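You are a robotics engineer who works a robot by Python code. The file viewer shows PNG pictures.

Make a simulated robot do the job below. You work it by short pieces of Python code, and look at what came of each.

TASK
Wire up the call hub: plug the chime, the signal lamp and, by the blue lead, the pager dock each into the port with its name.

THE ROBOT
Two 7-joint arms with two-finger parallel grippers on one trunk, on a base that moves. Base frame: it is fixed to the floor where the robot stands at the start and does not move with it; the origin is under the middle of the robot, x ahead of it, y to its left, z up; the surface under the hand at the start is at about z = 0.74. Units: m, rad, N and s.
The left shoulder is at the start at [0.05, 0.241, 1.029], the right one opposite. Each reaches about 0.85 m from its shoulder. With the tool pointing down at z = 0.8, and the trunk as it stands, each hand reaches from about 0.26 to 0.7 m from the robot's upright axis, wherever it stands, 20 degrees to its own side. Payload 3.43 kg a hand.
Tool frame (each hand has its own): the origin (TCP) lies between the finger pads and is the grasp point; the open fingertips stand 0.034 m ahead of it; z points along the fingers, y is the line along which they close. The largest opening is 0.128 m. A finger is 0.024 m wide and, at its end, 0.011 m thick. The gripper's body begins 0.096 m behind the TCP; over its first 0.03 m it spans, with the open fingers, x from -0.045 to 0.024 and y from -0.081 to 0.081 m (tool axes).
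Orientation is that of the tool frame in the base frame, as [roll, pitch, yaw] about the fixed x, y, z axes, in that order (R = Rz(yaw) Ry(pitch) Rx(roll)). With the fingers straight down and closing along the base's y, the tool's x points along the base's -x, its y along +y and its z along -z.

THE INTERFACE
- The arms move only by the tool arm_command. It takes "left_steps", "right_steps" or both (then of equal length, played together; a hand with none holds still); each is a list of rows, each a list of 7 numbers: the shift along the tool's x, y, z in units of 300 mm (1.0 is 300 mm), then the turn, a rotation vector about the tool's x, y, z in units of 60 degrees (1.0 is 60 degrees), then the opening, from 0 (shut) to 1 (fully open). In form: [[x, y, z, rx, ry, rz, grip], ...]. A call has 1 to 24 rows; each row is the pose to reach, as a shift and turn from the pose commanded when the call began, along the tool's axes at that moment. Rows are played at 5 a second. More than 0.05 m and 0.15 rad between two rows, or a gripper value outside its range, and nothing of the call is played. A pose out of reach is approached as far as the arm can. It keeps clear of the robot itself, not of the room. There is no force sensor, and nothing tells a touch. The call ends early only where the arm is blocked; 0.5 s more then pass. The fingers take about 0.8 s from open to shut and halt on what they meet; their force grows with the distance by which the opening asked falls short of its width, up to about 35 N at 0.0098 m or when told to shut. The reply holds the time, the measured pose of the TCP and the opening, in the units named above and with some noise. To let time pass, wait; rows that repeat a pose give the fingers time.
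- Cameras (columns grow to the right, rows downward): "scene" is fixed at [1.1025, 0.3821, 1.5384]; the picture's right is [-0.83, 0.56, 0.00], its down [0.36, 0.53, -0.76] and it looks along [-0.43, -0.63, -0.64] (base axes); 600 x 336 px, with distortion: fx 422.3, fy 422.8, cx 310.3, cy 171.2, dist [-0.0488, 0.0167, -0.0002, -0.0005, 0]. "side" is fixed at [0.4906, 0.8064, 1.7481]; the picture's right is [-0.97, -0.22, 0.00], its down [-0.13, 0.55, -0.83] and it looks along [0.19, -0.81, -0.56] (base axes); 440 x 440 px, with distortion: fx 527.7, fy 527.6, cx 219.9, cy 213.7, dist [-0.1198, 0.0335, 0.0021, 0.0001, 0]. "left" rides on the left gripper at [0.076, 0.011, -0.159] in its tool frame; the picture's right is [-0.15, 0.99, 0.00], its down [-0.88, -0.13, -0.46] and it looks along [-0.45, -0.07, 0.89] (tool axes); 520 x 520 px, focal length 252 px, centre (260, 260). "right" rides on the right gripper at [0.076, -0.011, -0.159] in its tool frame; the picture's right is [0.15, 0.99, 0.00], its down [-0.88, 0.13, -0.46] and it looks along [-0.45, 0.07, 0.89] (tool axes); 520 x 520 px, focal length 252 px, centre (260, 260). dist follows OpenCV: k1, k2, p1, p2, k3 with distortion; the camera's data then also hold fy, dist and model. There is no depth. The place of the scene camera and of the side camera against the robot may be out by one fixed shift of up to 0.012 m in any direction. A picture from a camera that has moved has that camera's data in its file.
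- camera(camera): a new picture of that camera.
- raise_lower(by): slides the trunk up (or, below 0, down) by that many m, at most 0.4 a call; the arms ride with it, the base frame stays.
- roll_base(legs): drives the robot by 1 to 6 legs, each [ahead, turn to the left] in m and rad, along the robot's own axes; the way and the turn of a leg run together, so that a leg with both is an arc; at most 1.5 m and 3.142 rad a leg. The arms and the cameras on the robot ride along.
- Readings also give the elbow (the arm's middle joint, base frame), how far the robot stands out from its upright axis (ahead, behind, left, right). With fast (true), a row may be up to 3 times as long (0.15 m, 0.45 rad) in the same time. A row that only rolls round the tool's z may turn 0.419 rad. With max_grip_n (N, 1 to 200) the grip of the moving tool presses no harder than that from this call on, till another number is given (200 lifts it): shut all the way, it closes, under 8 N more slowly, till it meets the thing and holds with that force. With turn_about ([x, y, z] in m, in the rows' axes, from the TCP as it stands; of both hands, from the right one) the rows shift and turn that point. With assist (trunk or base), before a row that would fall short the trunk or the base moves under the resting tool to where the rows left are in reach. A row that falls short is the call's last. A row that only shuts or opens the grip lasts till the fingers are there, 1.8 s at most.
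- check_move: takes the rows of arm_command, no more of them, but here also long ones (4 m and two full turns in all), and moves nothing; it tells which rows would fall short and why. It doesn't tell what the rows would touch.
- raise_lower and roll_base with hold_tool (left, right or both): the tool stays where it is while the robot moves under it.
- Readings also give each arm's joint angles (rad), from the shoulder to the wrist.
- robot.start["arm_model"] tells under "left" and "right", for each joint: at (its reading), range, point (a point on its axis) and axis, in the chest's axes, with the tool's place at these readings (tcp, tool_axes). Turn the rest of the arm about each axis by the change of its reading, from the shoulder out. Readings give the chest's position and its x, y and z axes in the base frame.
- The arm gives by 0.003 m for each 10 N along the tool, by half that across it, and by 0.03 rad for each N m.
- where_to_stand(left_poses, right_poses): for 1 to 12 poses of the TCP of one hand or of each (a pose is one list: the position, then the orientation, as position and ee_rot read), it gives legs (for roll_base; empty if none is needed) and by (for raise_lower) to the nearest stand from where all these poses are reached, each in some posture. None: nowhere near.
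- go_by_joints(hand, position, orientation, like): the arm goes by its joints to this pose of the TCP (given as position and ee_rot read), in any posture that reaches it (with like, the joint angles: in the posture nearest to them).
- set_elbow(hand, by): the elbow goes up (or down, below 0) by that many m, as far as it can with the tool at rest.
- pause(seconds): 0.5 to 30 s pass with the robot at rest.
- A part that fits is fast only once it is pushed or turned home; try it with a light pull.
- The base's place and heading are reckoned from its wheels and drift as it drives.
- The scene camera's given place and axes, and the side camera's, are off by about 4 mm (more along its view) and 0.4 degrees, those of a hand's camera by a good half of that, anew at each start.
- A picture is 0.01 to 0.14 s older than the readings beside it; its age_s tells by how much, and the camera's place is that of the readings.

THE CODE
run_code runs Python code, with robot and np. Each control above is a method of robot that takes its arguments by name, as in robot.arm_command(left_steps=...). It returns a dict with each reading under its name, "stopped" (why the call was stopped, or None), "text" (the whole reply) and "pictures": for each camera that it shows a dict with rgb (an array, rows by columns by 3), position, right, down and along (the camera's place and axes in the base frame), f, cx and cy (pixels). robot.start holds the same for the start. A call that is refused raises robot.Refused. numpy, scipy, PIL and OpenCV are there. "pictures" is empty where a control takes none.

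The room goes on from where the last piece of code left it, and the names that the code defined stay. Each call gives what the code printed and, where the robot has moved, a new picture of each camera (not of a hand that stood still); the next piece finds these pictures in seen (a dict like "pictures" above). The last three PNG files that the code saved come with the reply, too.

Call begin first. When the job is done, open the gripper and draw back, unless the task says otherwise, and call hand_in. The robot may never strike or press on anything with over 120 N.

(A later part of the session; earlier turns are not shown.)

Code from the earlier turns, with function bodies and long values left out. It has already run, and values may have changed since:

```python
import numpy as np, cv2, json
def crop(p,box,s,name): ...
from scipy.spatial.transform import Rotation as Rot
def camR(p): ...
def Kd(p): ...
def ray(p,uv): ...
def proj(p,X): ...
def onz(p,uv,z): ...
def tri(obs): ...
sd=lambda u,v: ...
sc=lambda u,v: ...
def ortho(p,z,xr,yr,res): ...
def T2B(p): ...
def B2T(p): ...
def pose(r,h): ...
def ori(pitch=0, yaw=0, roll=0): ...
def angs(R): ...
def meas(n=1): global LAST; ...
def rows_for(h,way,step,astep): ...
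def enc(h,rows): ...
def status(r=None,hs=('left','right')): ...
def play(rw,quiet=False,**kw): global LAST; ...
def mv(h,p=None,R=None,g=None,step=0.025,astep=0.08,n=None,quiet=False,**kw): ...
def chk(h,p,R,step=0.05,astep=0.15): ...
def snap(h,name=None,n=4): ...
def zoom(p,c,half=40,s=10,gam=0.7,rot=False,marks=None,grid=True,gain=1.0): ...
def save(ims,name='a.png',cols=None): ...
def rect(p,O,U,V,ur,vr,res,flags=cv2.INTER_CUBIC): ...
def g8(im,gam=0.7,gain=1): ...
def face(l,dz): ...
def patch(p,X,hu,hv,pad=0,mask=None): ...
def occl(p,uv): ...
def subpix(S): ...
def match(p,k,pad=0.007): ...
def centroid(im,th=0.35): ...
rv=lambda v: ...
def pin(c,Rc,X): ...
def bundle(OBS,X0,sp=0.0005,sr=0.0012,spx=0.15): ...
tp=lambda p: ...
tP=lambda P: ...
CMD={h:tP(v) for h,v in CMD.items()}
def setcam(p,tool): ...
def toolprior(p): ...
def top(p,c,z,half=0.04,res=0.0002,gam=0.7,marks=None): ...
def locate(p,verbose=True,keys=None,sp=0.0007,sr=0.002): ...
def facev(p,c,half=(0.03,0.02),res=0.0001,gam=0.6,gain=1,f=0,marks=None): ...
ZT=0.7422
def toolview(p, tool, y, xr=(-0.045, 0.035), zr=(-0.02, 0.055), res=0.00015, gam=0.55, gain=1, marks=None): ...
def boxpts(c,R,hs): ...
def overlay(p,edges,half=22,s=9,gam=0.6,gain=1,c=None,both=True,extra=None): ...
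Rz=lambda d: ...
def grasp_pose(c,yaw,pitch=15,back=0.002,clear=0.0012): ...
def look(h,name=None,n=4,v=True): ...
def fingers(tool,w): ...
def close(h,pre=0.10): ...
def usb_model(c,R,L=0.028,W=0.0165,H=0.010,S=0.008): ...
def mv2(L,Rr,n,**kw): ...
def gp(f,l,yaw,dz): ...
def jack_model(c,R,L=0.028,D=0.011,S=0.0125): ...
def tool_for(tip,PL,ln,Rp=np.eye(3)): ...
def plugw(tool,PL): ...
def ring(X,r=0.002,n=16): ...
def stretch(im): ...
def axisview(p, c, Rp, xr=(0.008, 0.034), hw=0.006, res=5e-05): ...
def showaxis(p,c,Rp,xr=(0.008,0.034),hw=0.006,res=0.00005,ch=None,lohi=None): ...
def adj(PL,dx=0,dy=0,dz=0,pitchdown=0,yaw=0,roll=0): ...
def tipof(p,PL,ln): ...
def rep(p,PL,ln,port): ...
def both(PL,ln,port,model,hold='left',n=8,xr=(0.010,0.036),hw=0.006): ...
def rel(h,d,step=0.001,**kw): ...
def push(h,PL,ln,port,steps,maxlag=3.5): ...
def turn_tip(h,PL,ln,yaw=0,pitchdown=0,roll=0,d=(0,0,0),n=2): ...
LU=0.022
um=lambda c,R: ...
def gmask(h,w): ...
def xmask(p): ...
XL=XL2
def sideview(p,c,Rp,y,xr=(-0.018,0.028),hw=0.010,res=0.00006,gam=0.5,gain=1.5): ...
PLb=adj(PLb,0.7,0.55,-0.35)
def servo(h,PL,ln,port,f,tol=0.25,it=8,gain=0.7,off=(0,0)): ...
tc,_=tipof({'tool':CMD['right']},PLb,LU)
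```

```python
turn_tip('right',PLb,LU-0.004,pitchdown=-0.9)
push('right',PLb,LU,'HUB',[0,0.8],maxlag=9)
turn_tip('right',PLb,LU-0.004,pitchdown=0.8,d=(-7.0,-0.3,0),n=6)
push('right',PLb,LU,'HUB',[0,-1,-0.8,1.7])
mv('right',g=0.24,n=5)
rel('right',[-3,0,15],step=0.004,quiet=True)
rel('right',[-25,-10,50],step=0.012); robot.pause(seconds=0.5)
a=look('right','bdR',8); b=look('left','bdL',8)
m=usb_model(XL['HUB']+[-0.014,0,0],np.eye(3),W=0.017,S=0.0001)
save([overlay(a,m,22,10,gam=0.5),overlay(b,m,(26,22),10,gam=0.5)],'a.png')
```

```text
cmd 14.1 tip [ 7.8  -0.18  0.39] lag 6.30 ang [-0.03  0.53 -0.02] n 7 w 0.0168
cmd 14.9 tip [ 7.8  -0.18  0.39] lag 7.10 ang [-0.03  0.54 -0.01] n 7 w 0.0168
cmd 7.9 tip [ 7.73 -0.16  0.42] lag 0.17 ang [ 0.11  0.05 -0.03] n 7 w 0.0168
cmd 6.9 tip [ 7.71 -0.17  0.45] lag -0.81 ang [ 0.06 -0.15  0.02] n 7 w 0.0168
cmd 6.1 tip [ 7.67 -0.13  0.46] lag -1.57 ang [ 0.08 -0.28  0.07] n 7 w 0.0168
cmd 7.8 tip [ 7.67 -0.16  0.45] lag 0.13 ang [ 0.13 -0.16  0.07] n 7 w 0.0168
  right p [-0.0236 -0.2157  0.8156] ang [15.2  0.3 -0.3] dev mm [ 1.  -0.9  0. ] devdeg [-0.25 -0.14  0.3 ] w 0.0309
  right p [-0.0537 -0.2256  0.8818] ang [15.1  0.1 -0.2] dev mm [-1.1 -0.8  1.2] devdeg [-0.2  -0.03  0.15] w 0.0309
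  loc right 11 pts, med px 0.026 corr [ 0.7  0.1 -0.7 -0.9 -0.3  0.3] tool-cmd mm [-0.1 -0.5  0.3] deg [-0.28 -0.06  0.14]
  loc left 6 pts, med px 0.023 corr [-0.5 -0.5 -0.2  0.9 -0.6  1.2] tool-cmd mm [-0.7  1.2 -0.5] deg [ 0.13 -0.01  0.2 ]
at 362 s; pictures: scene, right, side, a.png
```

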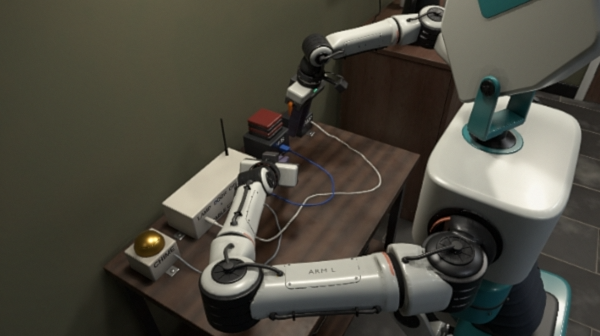

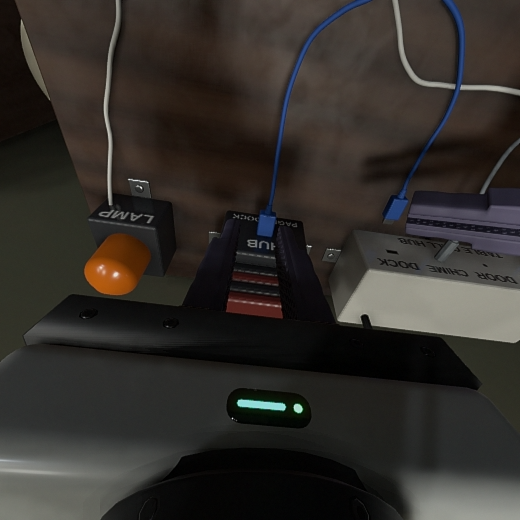

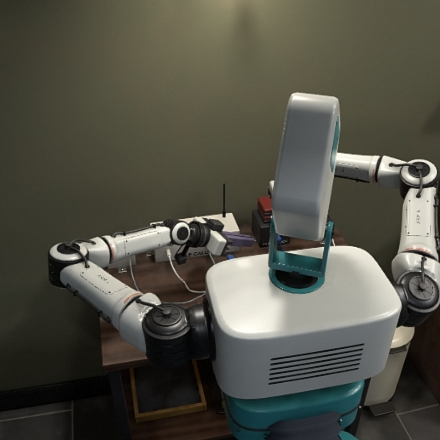

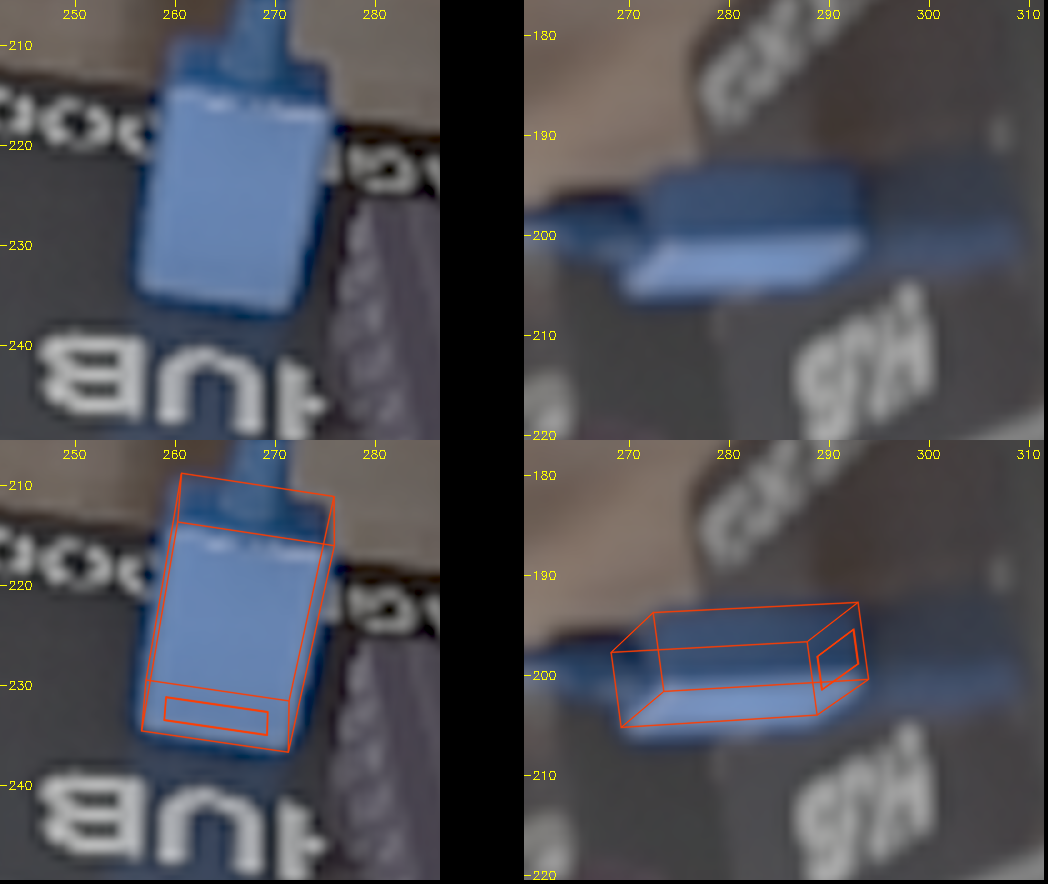

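```python
mv('left',[-0.085,0.06,0.853],ori(62,-72),step=0.02,quiet=True)
mv('right',[-0.08,-0.10,0.86],ori(15,0),g=0.5,step=0.02,quiet=True); robot.pause(seconds=0.5)
a=look('right','Rt5',8); b=look('left','Lt5',8)
zt=ZT+0.0100
save([top(a,(-0.04,-0.065),zt,0.03,0.00012),top(a,(-0.11,-0.1),0.744,(0.12,0.17),0.0005)],'a.png')
```

```text
loc right 9 pts, med px 0.019 corr [-1.  -0.5 -0.1  0.1 -0.3 -0.1] tool-cmd mm [ 0.6 -0.3 -0.1] deg [-0.15  0.07  0.02]
  loc left 8 pts, med px 0.034 corr [-0.9  0.2 -1.   0.5  0.   1.5] tool-cmd mm [-1.4  1.6 -0.5] deg [ 0.19 -0.21  0.18]
at 366 s; pictures: scene, right, left, side, a.png
```

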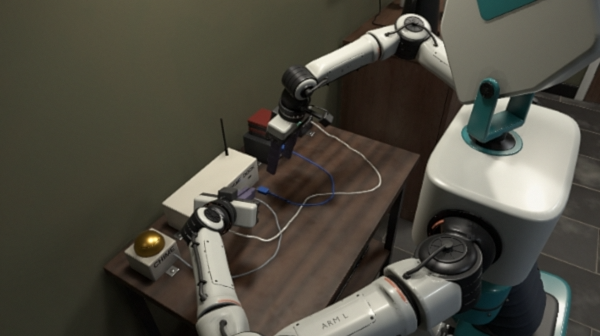

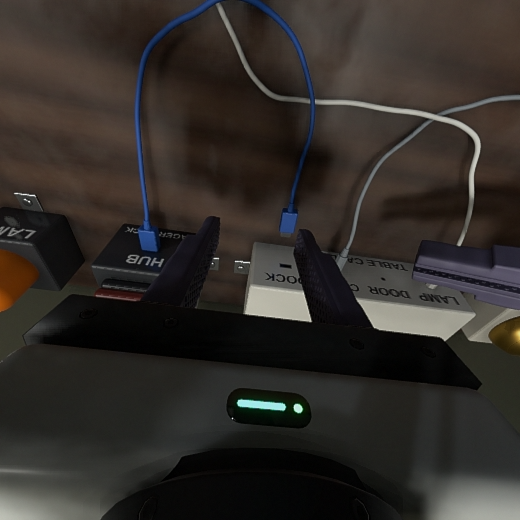

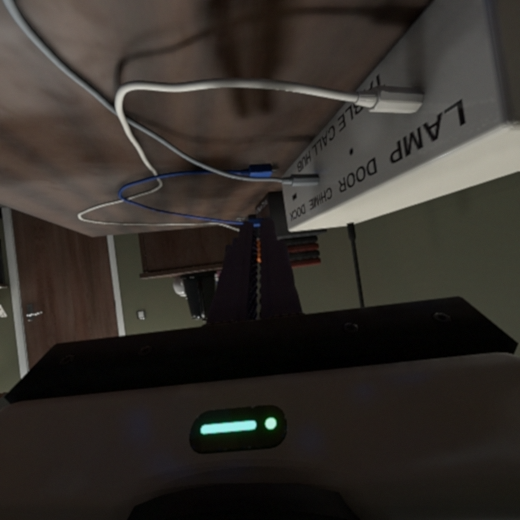

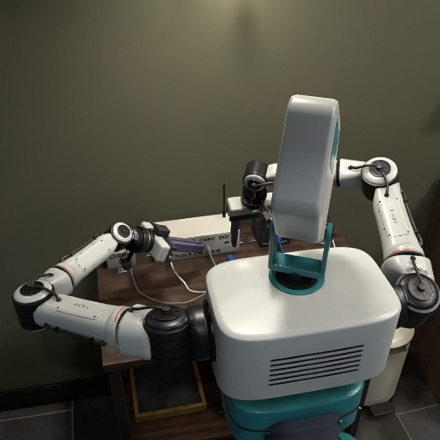

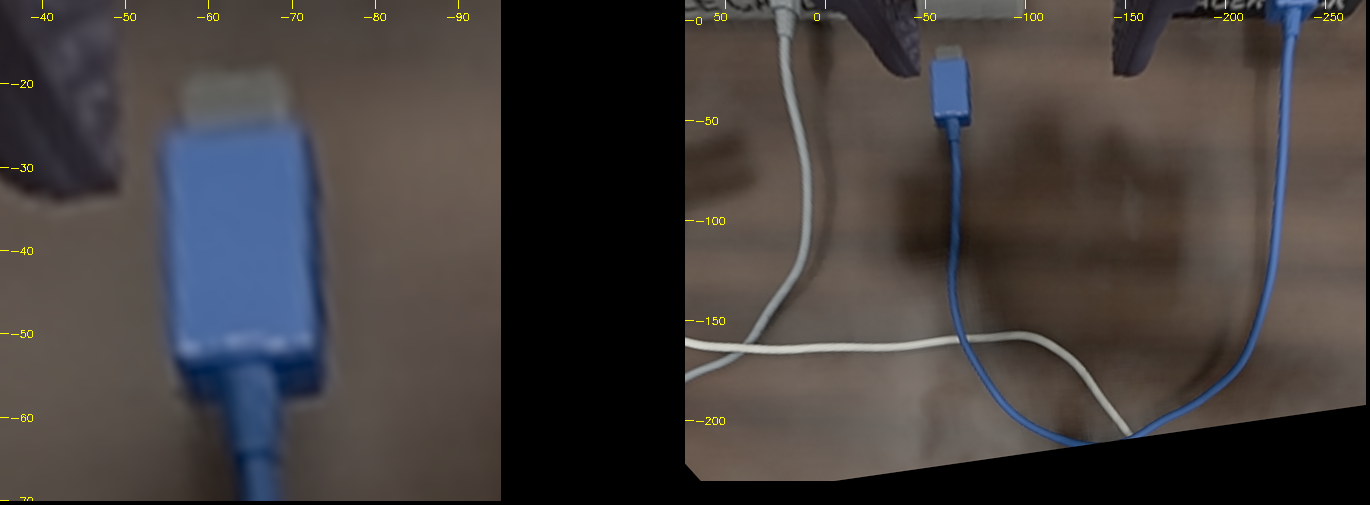

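```python
mv('left',[-0.085,0.08,0.853],quiet=True)
BL=np.array([-0.0390,-0.0638,ZT+0.005]); pb,Rb=grasp_pose(BL,3.5)
mv('right',pb+[0,0,0.05],Rb,g=0.25,step=0.015,quiet=True)
mv('right',pb+[0,0,0.013],Rb,step=0.008); robot.pause(seconds=0.5)
a=look('right'); im1=overlay(a,um(BL,Rz(3.5)),30,8,extra=fingers(a['tool'],a['w']),both=False)
mv('right',pb+[0,0,0.0003],Rb,step=0.004,quiet=True); robot.pause(seconds=0.5)
close('right',0.145)
a=look('right')
PLc=(a['tool'][1].T@(BL-a['tool'][0]),Rb.T@Rz(3.5)); print(PLc[0],PLb[0])
PLc=(np.array([PLc[0][0],PLb[0][1],PLc[0][2]]),PLc[1])
mv('right',pb+[-0.01,0,0.03],step=0.008,quiet=True)
p1,R1=tool_for(XL['DOCK']+[-0.055,0,0],PLc,LU); mv('right',p1,R1,step=0.01,astep=0.05)
mv('left',[-0.072,0.05,0.853],ori(62,-73),step=0.012,quiet=True); robot.pause(seconds=0.5)
a2=look('right','c2R',12); b2=look('left','c2L',12); c2,Rp2=plugw(a2['tool'],PLc)
save([im1,overlay(a2,um(c2,Rp2),30,8,gam=0.5,both=False),overlay(b2,um(c2,Rp2),30,8,gam=0.5,both=False)],'a.png')
save([showaxis(a2,c2,Rp2,xr=(0.002,0.03),hw=0.011),showaxis(b2,c2,Rp2,xr=(0.002,0.03),hw=0.011),showaxis(a2,c2,Rp2,xr=(-0.034,-0.006),hw=0.011),showaxis(b2,c2,Rp2,xr=(-0.034,-0.006),hw=0.011)],'b.png',2)
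```

```text
right p [-0.0492 -0.0639  0.7929] ang [15.   3.5  0. ] dev mm [0.5 0.6 0.6] devdeg [ 0.02 -0.01 -0.03] w 0.0323
  loc right 7 pts, med px 0.019 corr [ 0.3 -1.1 -0.  -0.5 -0.6 -0.5] tool-cmd mm [ 0.7 -0.4  0.4] deg [-0.01  0.02 -0.04]
  right p [-0.0491 -0.0652  0.7806] ang [15.   3.6 -0.1] dev mm [ 0.6 -0.7  1. ] devdeg [-0.09  0.04  0.06] w 0.0166
  loc right 4 pts, med px 0.030 corr [ 0.5 -0.5 -0.5  0.5  0.1 -0.6] tool-cmd mm [ 0.7 -0.9  0.7] deg [-0.05  0.05 -0.04]
[-0.0013  0.001   0.0346] [-0.0024  0.0004  0.0345]
  right p [-0.0858 -0.0606  0.8162] ang [14.7 -0.2 -0.3] dev mm [ 0.6 -0.7  0.6] devdeg [-0.31  0.33 -0.17] w 0.0166
  loc right 2 pts, med px 0.001 corr [-0.   0.1 -0.2  0.2  0.1  0. ] tool-cmd mm [ 0.8 -0.6  0.3] deg [-0.06  0.03  0.06]
  loc left 9 pts, med px 0.026 corr [-1.5  1.4  0.8  1.1 -0.4  0.8] tool-cmd mm [-1.1  1.7  0.1] deg [ 0.21 -0.13  0.05]
at 378 s; pictures: scene, right, left, side, a.png, b.png
```

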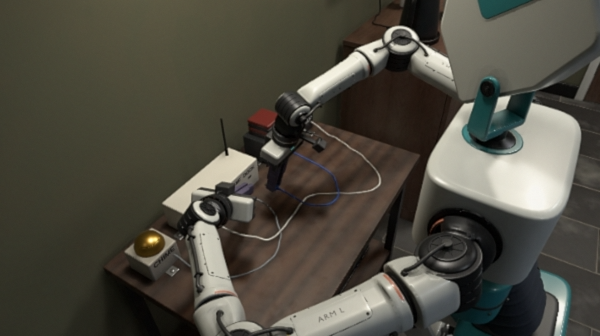

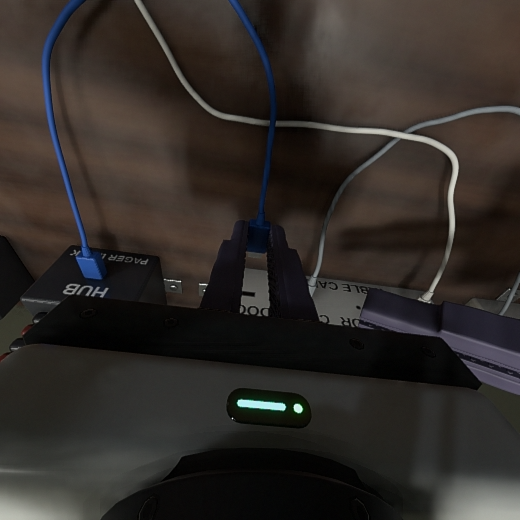

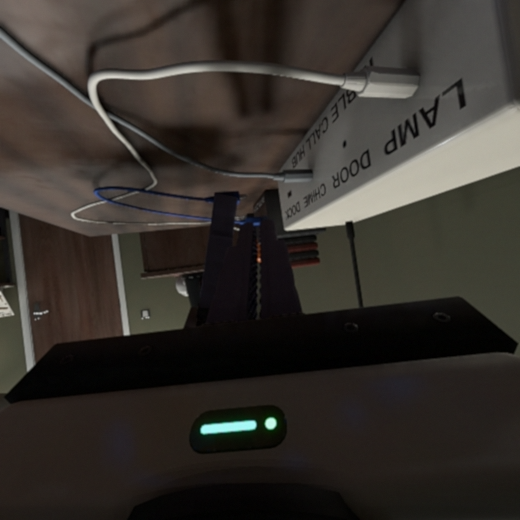

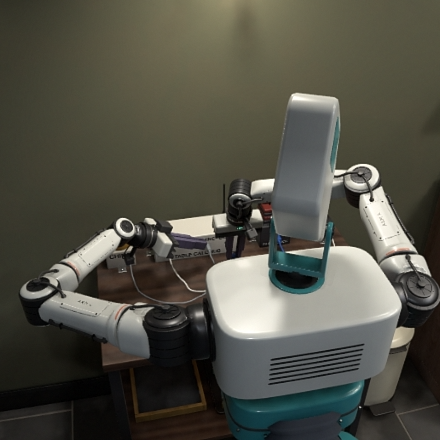

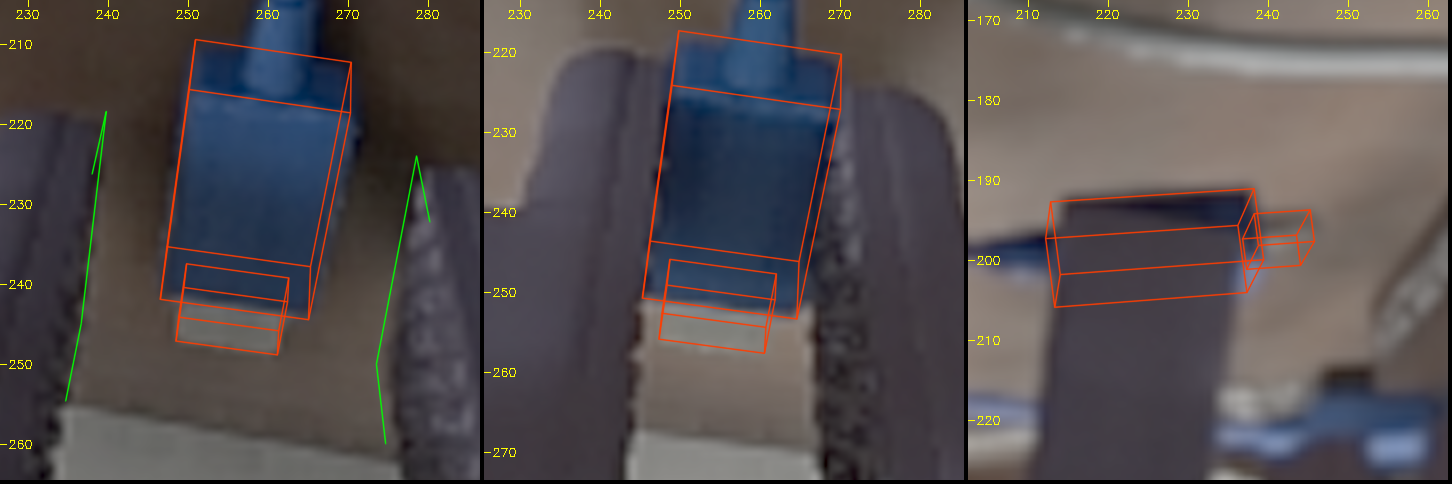

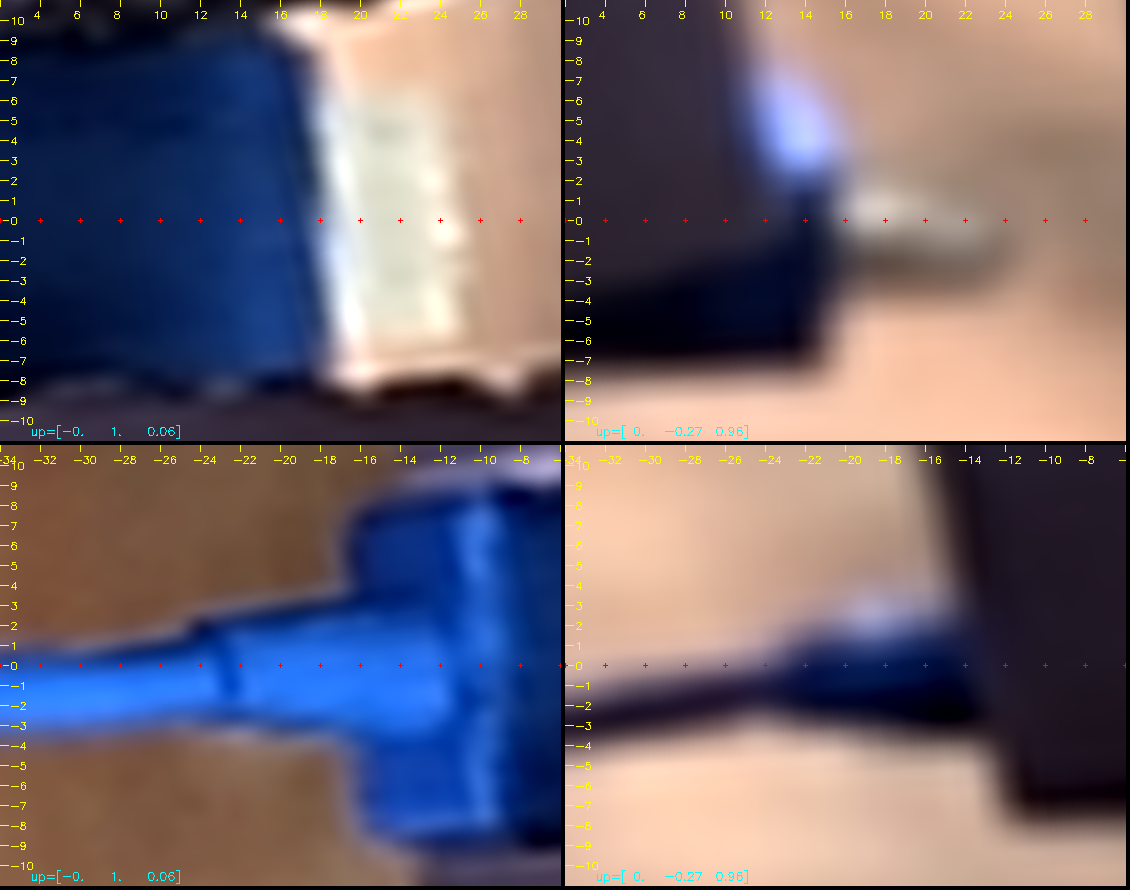

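```python
PLc=adj(PLc,0.5,0.0,-0.25)
mv('left',[-0.09,0.10,0.858],ori(62,-72),step=0.012,quiet=True)
p1,R1=tool_for(XL['DOCK']+[-0.012,0,0],PLc,LU); mv('right',p1,R1,step=0.008,quiet=True)
p1,R1=tool_for(XL['DOCK']+[-0.002,0,0],PLc,LU); mv('right',p1,R1,step=0.002); robot.pause(seconds=0.5)
servo('right',PLc,LU,'DOCK',-1.5,tol=0.35,gain=0.6)
a,b,e=both(PLc,LU,'DOCK',um,hold='right',n=12,hw=0.01)
```

```text
right p [-0.0338 -0.0609  0.8161] ang [14.8  0.1 -0.1] dev mm [ 0.2 -1.   0.3] devdeg [-0.14  0.16  0.11] w 0.0166
  servo [-1.67 -0.75 -0.23] [-0.    0.03 -0.12] 11
  servo [-1.54 -0.91 -0.09] [-0.02  0.02 -0.12] 11
  servo [-2.06  0.   -0.12] [-0.02 -0.01 -0.12] 11
  loc right 11 pts, med px 0.024 corr [-0.2 -0.5  0.7 -0.5  0.5 -0.5] tool-cmd mm [-0.2 -0.9 -0.3] deg [-0.12 -0.01 -0.02]
  loc left 5 pts, med px 0.048 corr [-0.2  0.3 -0.2 -0.  -0.7  0.5] tool-cmd mm [-0.4  1.5 -0.6] deg [ 0.23 -0.14  0.02]
  TIP-port mm [-2.06  0.   -0.12] yaw,pitchdown,roll [-0.02 -0.01 -0.12]
at 385 s; pictures: scene, right, left, side, a.png, b.png
```

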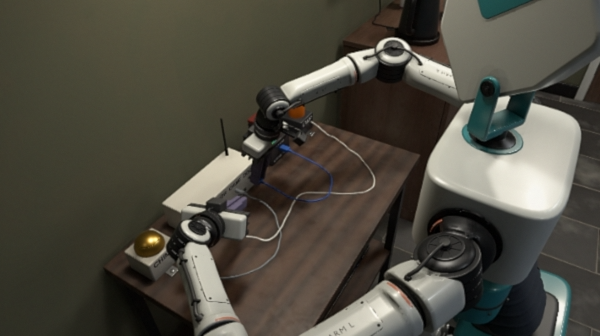

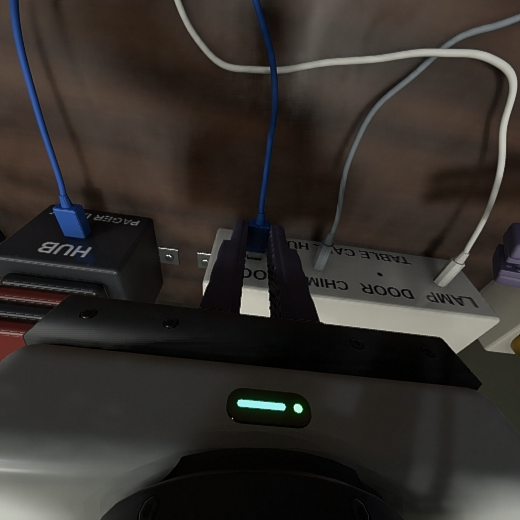

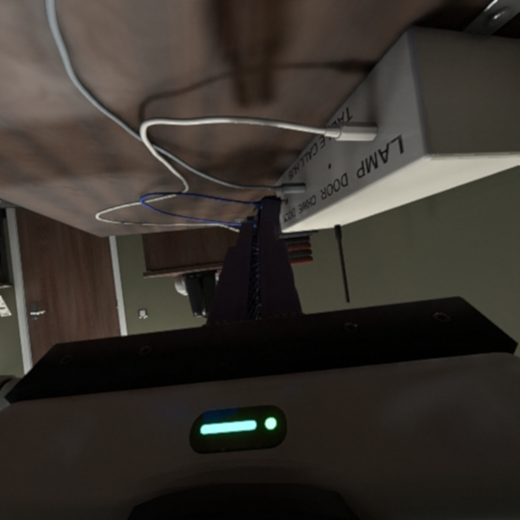

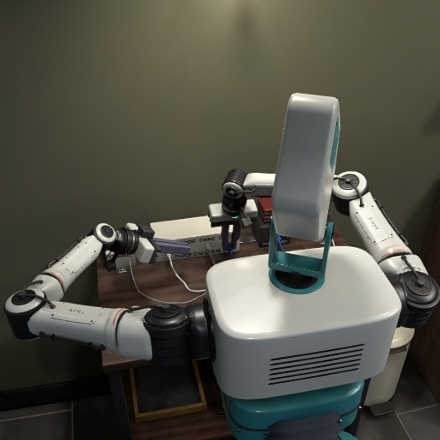

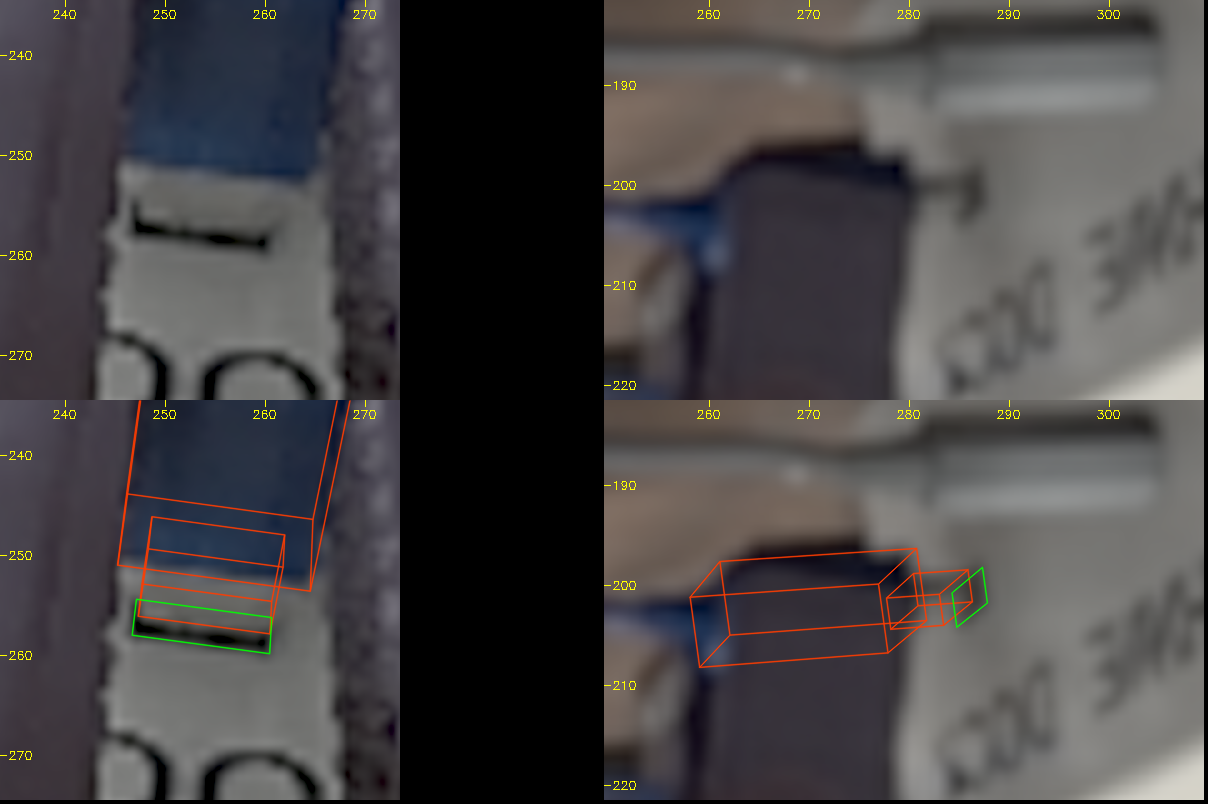

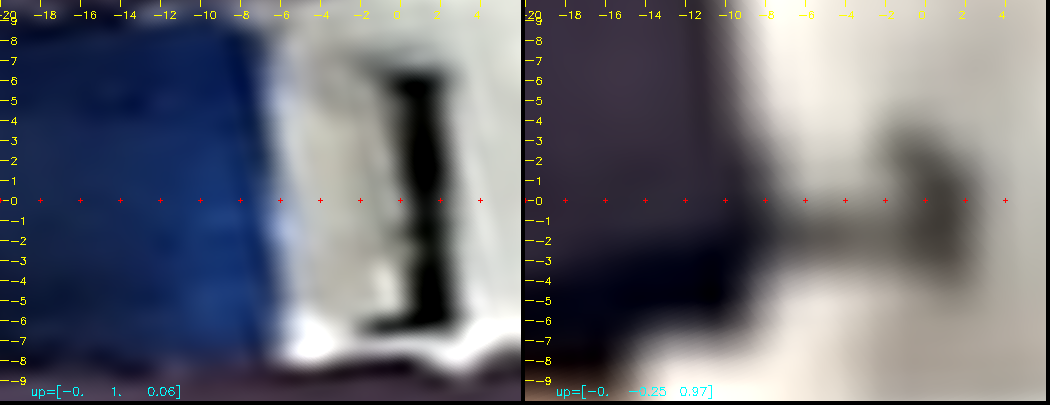

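```python
rel('right',[1,-0.3,0.1],quiet=True)
push('right',PLc,LU,'DOCK',[0,1.2,1.2,1.2,1.2,1.2],maxlag=2.8)
a,b,e=both(PLc,LU,'DOCK',um,hold='right',n=8,hw=0.01)
```

```text
cmd -0.9 tip [-0.94 -0.03 -0.02] lag 0.05 ang [ 0.01  0.05 -0.08] n 11 w 0.0166
cmd 0.3 tip [-0.11 -0.05 -0.01] lag 0.42 ang [-0.08  0.1  -0.17] n 11 w 0.0166
cmd 1.5 tip [ 0.45  0.18 -0.01] lag 1.06 ang [-0.01  0.22 -0.09] n 11 w 0.0166
cmd 2.7 tip [ 1.07  0.29 -0.02] lag 1.63 ang [-0.05  0.29 -0.16] n 11 w 0.0166
cmd 3.9 tip [ 1.29  0.31 -0.03] lag 2.61 ang [ 0.07  0.44 -0.12] n 11 w 0.0166
cmd 5.1 tip [2.12 0.16 0.03] lag 2.98 ang [-0.    0.71 -0.18] n 11 w 0.0166
  loc right 11 pts, med px 0.026 corr [-0.3 -0.4  0.3 -0.  -0.5 -0.5] tool-cmd mm [-2.6 -0.4  0.1] deg [-0.18  0.71 -0.  ]
  loc left 5 pts, med px 0.044 corr [-0.2  0.4 -0.1  0.1 -0.2  0.4] tool-cmd mm [-1.   1.5  0. ] deg [ 0.22 -0.16  0.06]
  TIP-port mm [2.12 0.16 0.03] yaw,pitchdown,roll [-0.    0.71 -0.18]
at 392 s; pictures: scene, right, side, a.png, b.png
```

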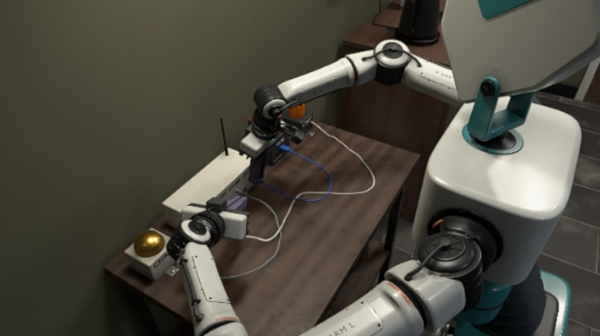

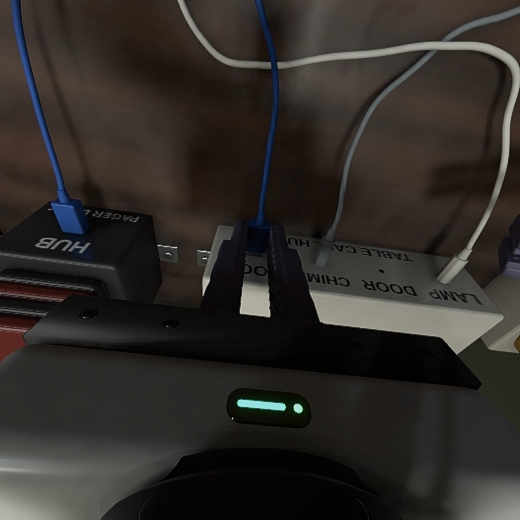

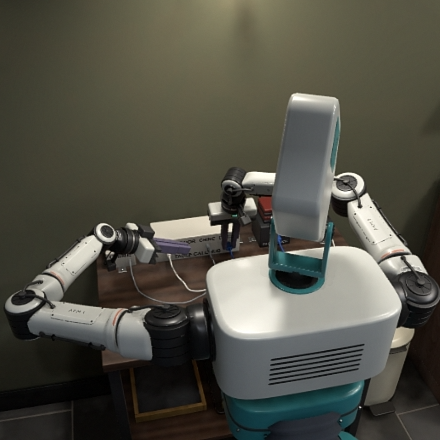

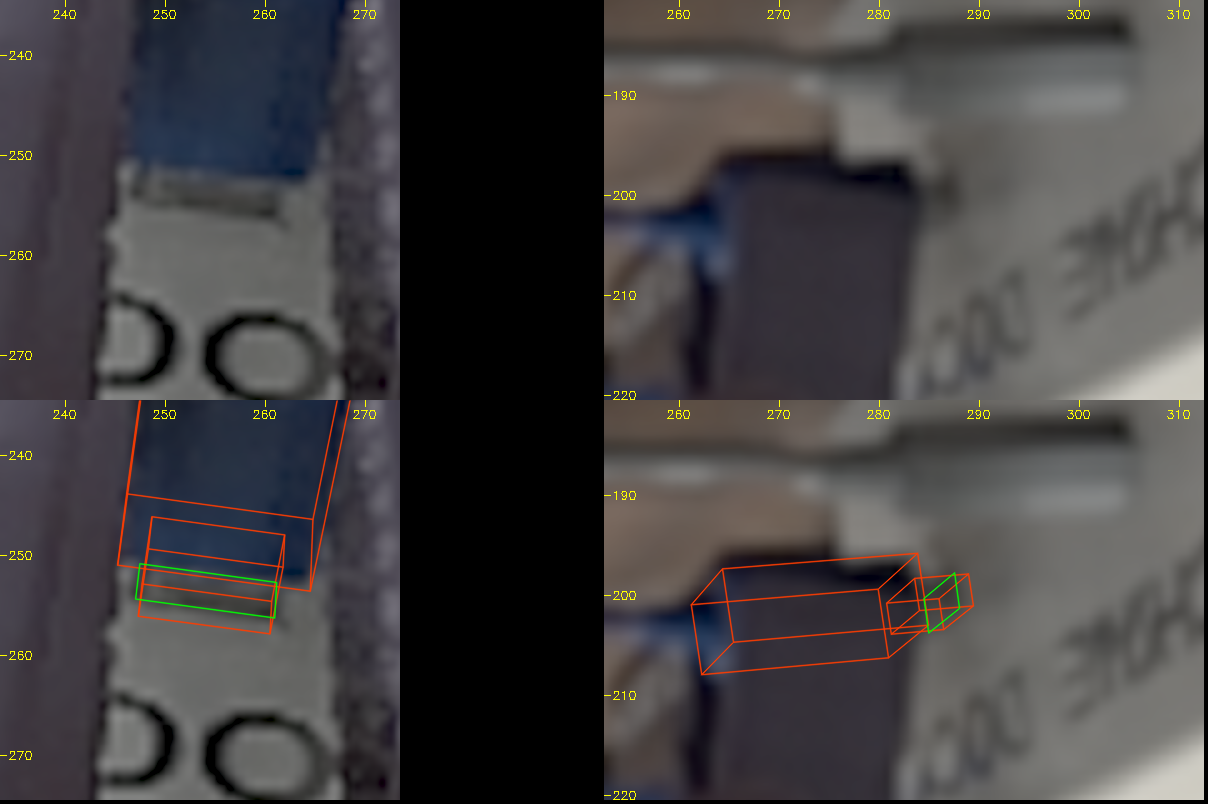

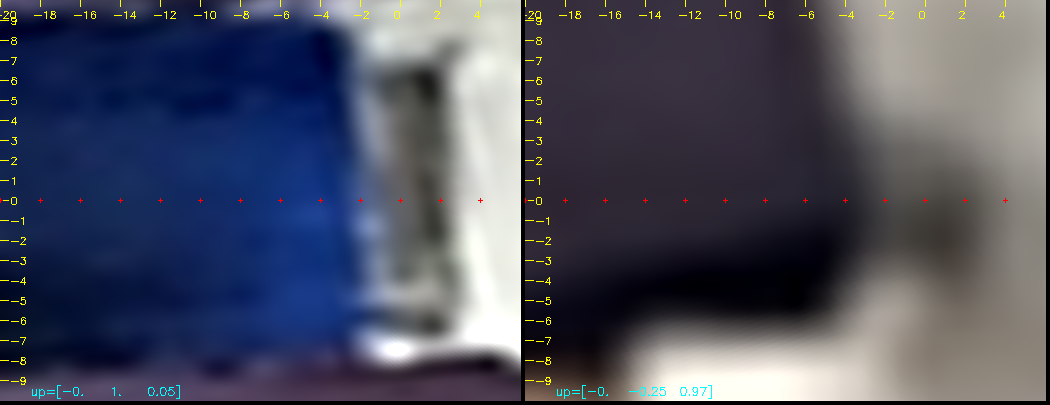

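```python
turn_tip('right',PLc,LU-0.002,pitchdown=-0.8)
push('right',PLc,LU,'DOCK',[1.2]*9,maxlag=6.8)
a,b,e=both(PLc,LU,'DOCK',um,hold='right',n=8,hw=0.01)
```

```text
cmd 6.3 tip [ 2.68  0.17 -0.01] lag 3.63 ang [-0.04  0.09 -0.27] n 11 w 0.0166
cmd 7.5 tip [ 3.03  0.17 -0.01] lag 4.48 ang [ 0.06  0.05 -0.2 ] n 11 w 0.0166
cmd 8.7 tip [ 3.71  0.2  -0.01] lag 4.99 ang [-0.01  0.3  -0.27] n 11 w 0.0166
cmd 9.9 tip [6.35 0.19 0.04] lag 3.56 ang [ 0.03  0.09 -0.21] n 11 w 0.0166
cmd 11.1 tip [7.73 0.21 0.05] lag 3.38 ang [-0.04  0.07 -0.25] n 12 w 0.0166
cmd 12.3 tip [7.88 0.22 0.03] lag 4.42 ang [-0.03  0.09 -0.21] n 12 w 0.0166
cmd 13.5 tip [7.9  0.23 0.03] lag 5.61 ang [-0.07  0.08 -0.29] n 12 w 0.0166
cmd 14.7 tip [ 7.93  0.25 -0.  ] lag 6.77 ang [-0.04  0.32 -0.31] n 12 w 0.0166
cmd 15.9 tip [7.94 0.26 0.01] lag 7.96 ang [ 0.01  0.57 -0.38] n 12 w 0.0166
  loc right 12 pts, med px 0.040 corr [-0.2 -0.3  0.3 -0.2 -0.9 -0.1] tool-cmd mm [-7.2 -0.2  0.5] deg [-0.38  1.38  0.01]
  loc left 5 pts, med px 0.031 corr [-0.7  1.  -0.9 -0.5  0.2  0.2] tool-cmd mm [-1.5  1.4  0.6] deg [ 0.23 -0.18  0.06]
  TIP-port mm [7.95 0.26 0.01] yaw,pitchdown,roll [ 0.01  0.58 -0.38]
at 402 s; pictures: scene, right, side, a.png, b.png
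```

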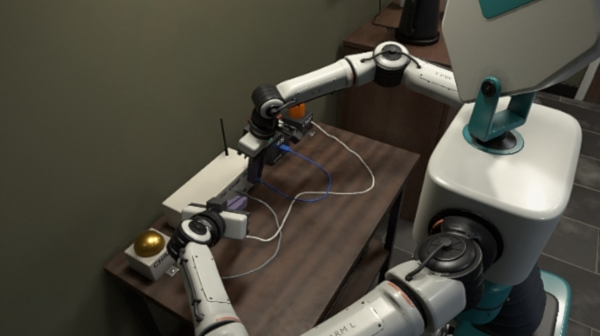

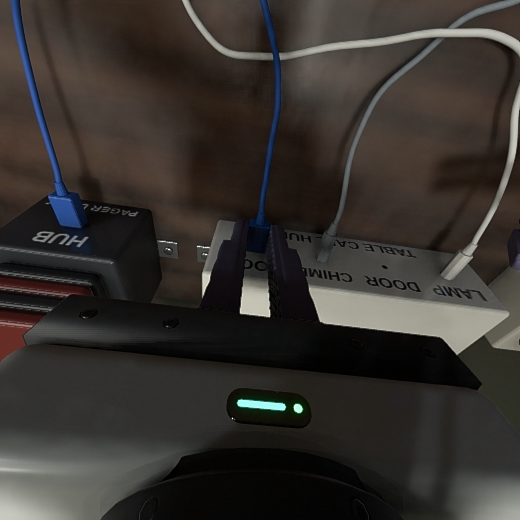

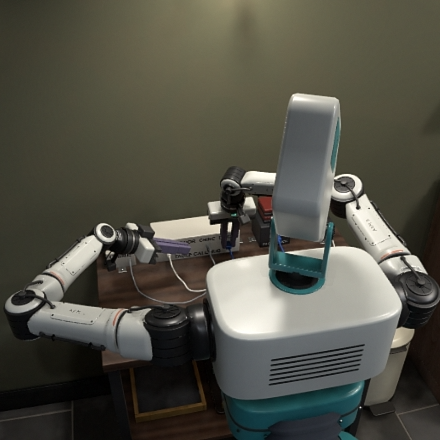

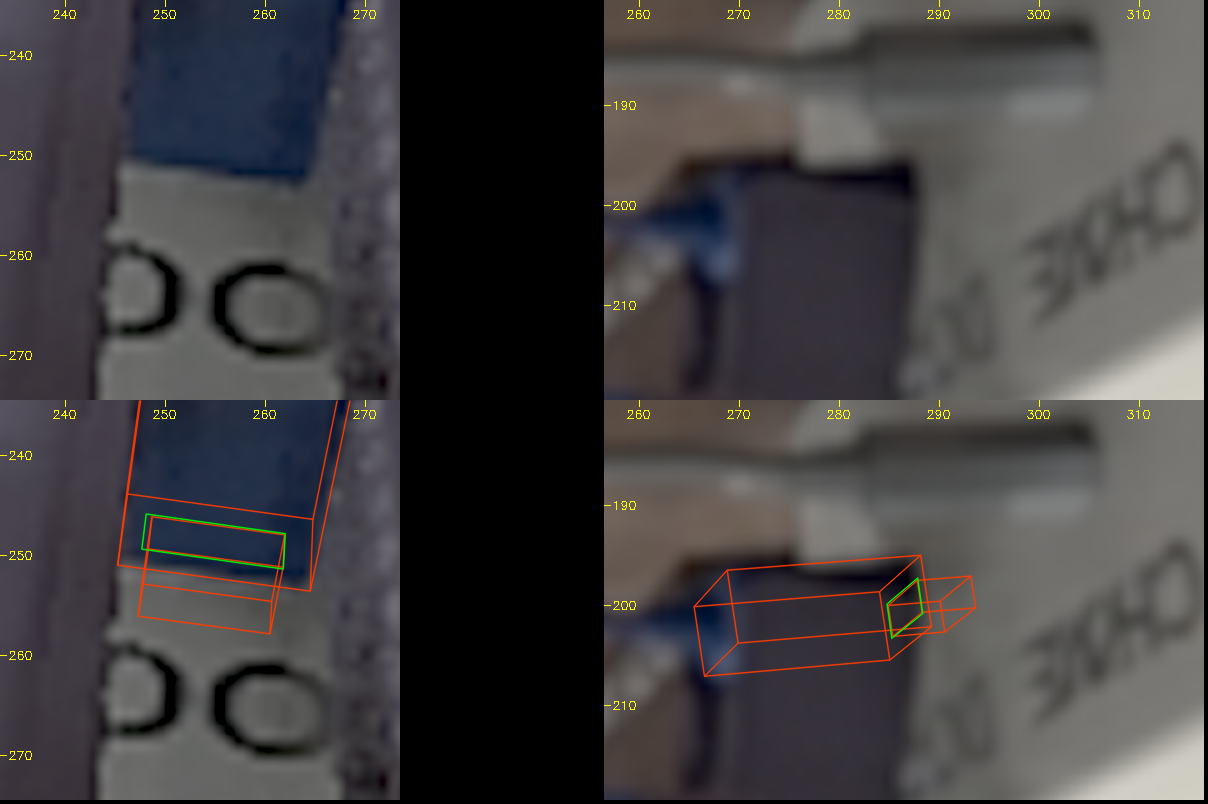

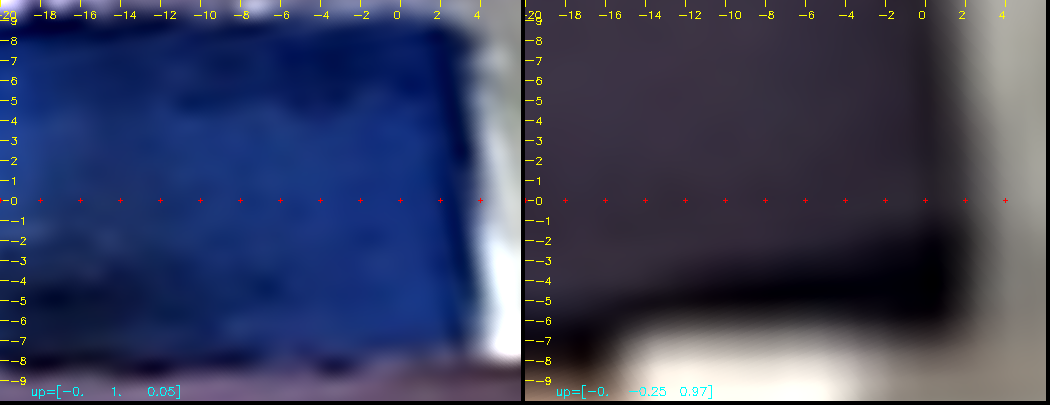

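```python
turn_tip('right',PLc,LU-0.004,pitchdown=0.7,d=(-7.8,0,0),n=6)
push('right',PLc,LU,'DOCK',[0,-1,-0.8,1.7])
mv('right',g=0.24,n=5)
rel('right',[-3,0,15],step=0.004,quiet=True)
rel('right',[-30,-10,55],step=0.012); robot.pause(seconds=0.5)
a=look('right','cdR',8); b=look('left','cdL',8)
m=usb_model(XL['DOCK']+[-0.014,0,0],np.eye(3),W=0.017,S=0.0001)
save([overlay(a,m,22,10,gam=0.5),overlay(b,m,(26,22),10,gam=0.5)],'a.png')
```

```text
cmd 8.1 tip [7.93 0.25 0.09] lag 0.17 ang [-0.02  0.12 -0.04] n 12 w 0.0166
cmd 7.1 tip [7.9  0.25 0.1 ] lag -0.80 ang [-0.03 -0.05 -0.06] n 12 w 0.0166
cmd 6.3 tip [7.87 0.25 0.11] lag -1.57 ang [ 0.02 -0.24  0.01] n 12 w 0.0166
cmd 8.0 tip [7.88 0.24 0.1 ] lag 0.13 ang [-0.02  0.06 -0.06] n 12 w 0.0166
  right p [-0.0233 -0.0606  0.8173] ang [15.2  0.  -0.3] dev mm [ 0.7 -1.4  1.3] devdeg [-0.31 -0.14  0.  ] w 0.0317
  right p [-0.0563 -0.0688  0.8866] ang [15.2  0.  -0.3] dev mm [0.7 0.4 0.6] devdeg [-0.31 -0.14  0.  ] w 0.0317
  loc right 13 pts, med px 0.030 corr [-0.1 -0.1  0.3  0.9 -1.3 -0.8] tool-cmd mm [0.8 0.  0.9] deg [-0.25 -0.15 -0.04]
  loc left 5 pts, med px 0.035 corr [-0.6  0.5 -0.4 -0.4 -0.2  0.4] tool-cmd mm [-0.6  1.4 -0.4] deg [ 0.2  -0.12  0.02]
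at 412 s; pictures: scene, right, side, a.png
```

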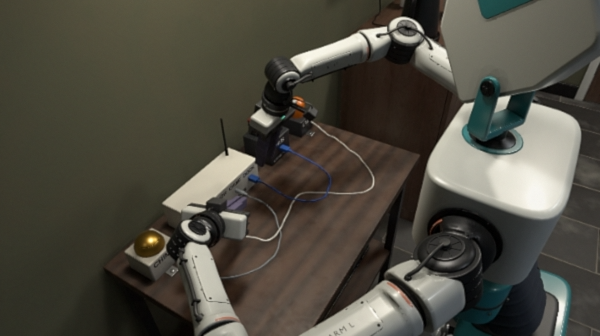

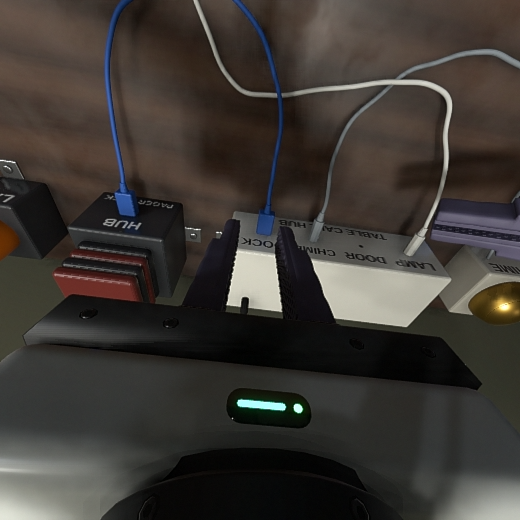

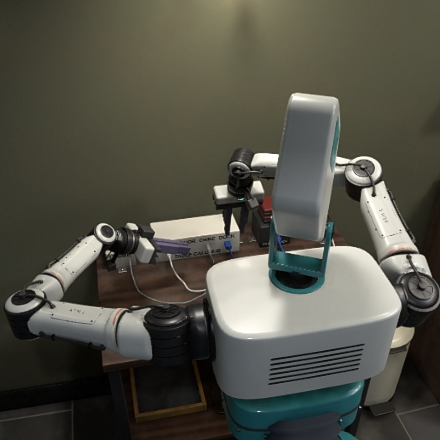

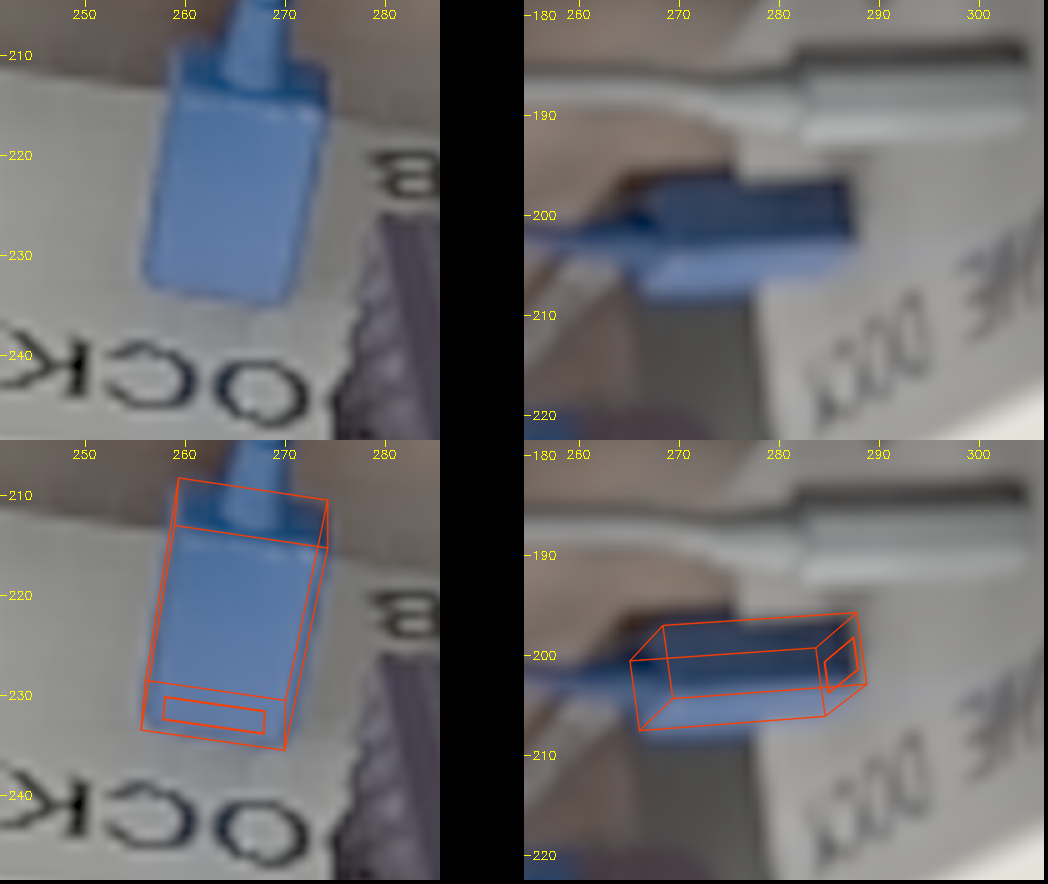

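```python
mv('left',[-0.14,0.17,0.93],ori(50,-50),quiet=True)
mv('left',[-0.20,0.26,1.02],ori(20,0),g=1.0,quiet=True)
mv('right',[-0.10,-0.05,0.92],ori(25,0),quiet=True)
mv('right',g=1.0,quiet=True)
robot.pause(seconds=5)
a=look('right','fin',8)
ms=[jack_model(XL[k]+[-0.014,0,0],np.eye(3),S=0.0001) for k in('LAMP','CHIME')]+[usb_model(XL[k]+[-0.014,0,0],np.eye(3),W=0.017,S=0.0001) for k in('DOCK','HUB')]
save([overlay(a,m,22,8,gam=0.55) for m in ms],'a.png')
save(facev(a,(-0.06,0.78),(0.36,0.10),0.0005),'b.png')
mv('right',[-0.22,-0.30,1.02],ori(20,0))
robot.pause(seconds=2)
sc_=robot.camera(camera='scene')['pictures']['scene']
crop(sc_,(90,80,430,336),3.5,'c.png')
```

```text
loc right 14 pts, med px 0.028 corr [-0.3 -0.6 -0.3  0.8  0.1 -0.5] tool-cmd mm [ 0.3 -1.2  0.7] deg [ 0.19  0.02 -0.13]
  right p [-0.2205 -0.3004  1.0208] ang [20.1  0.2  0. ] dev mm [-0.5 -0.4  0.8] devdeg [ 0.02 -0.11  0.15] w 0.1279
at 429 s; pictures: scene, right, left, side, a.png, b.png, c.png
```

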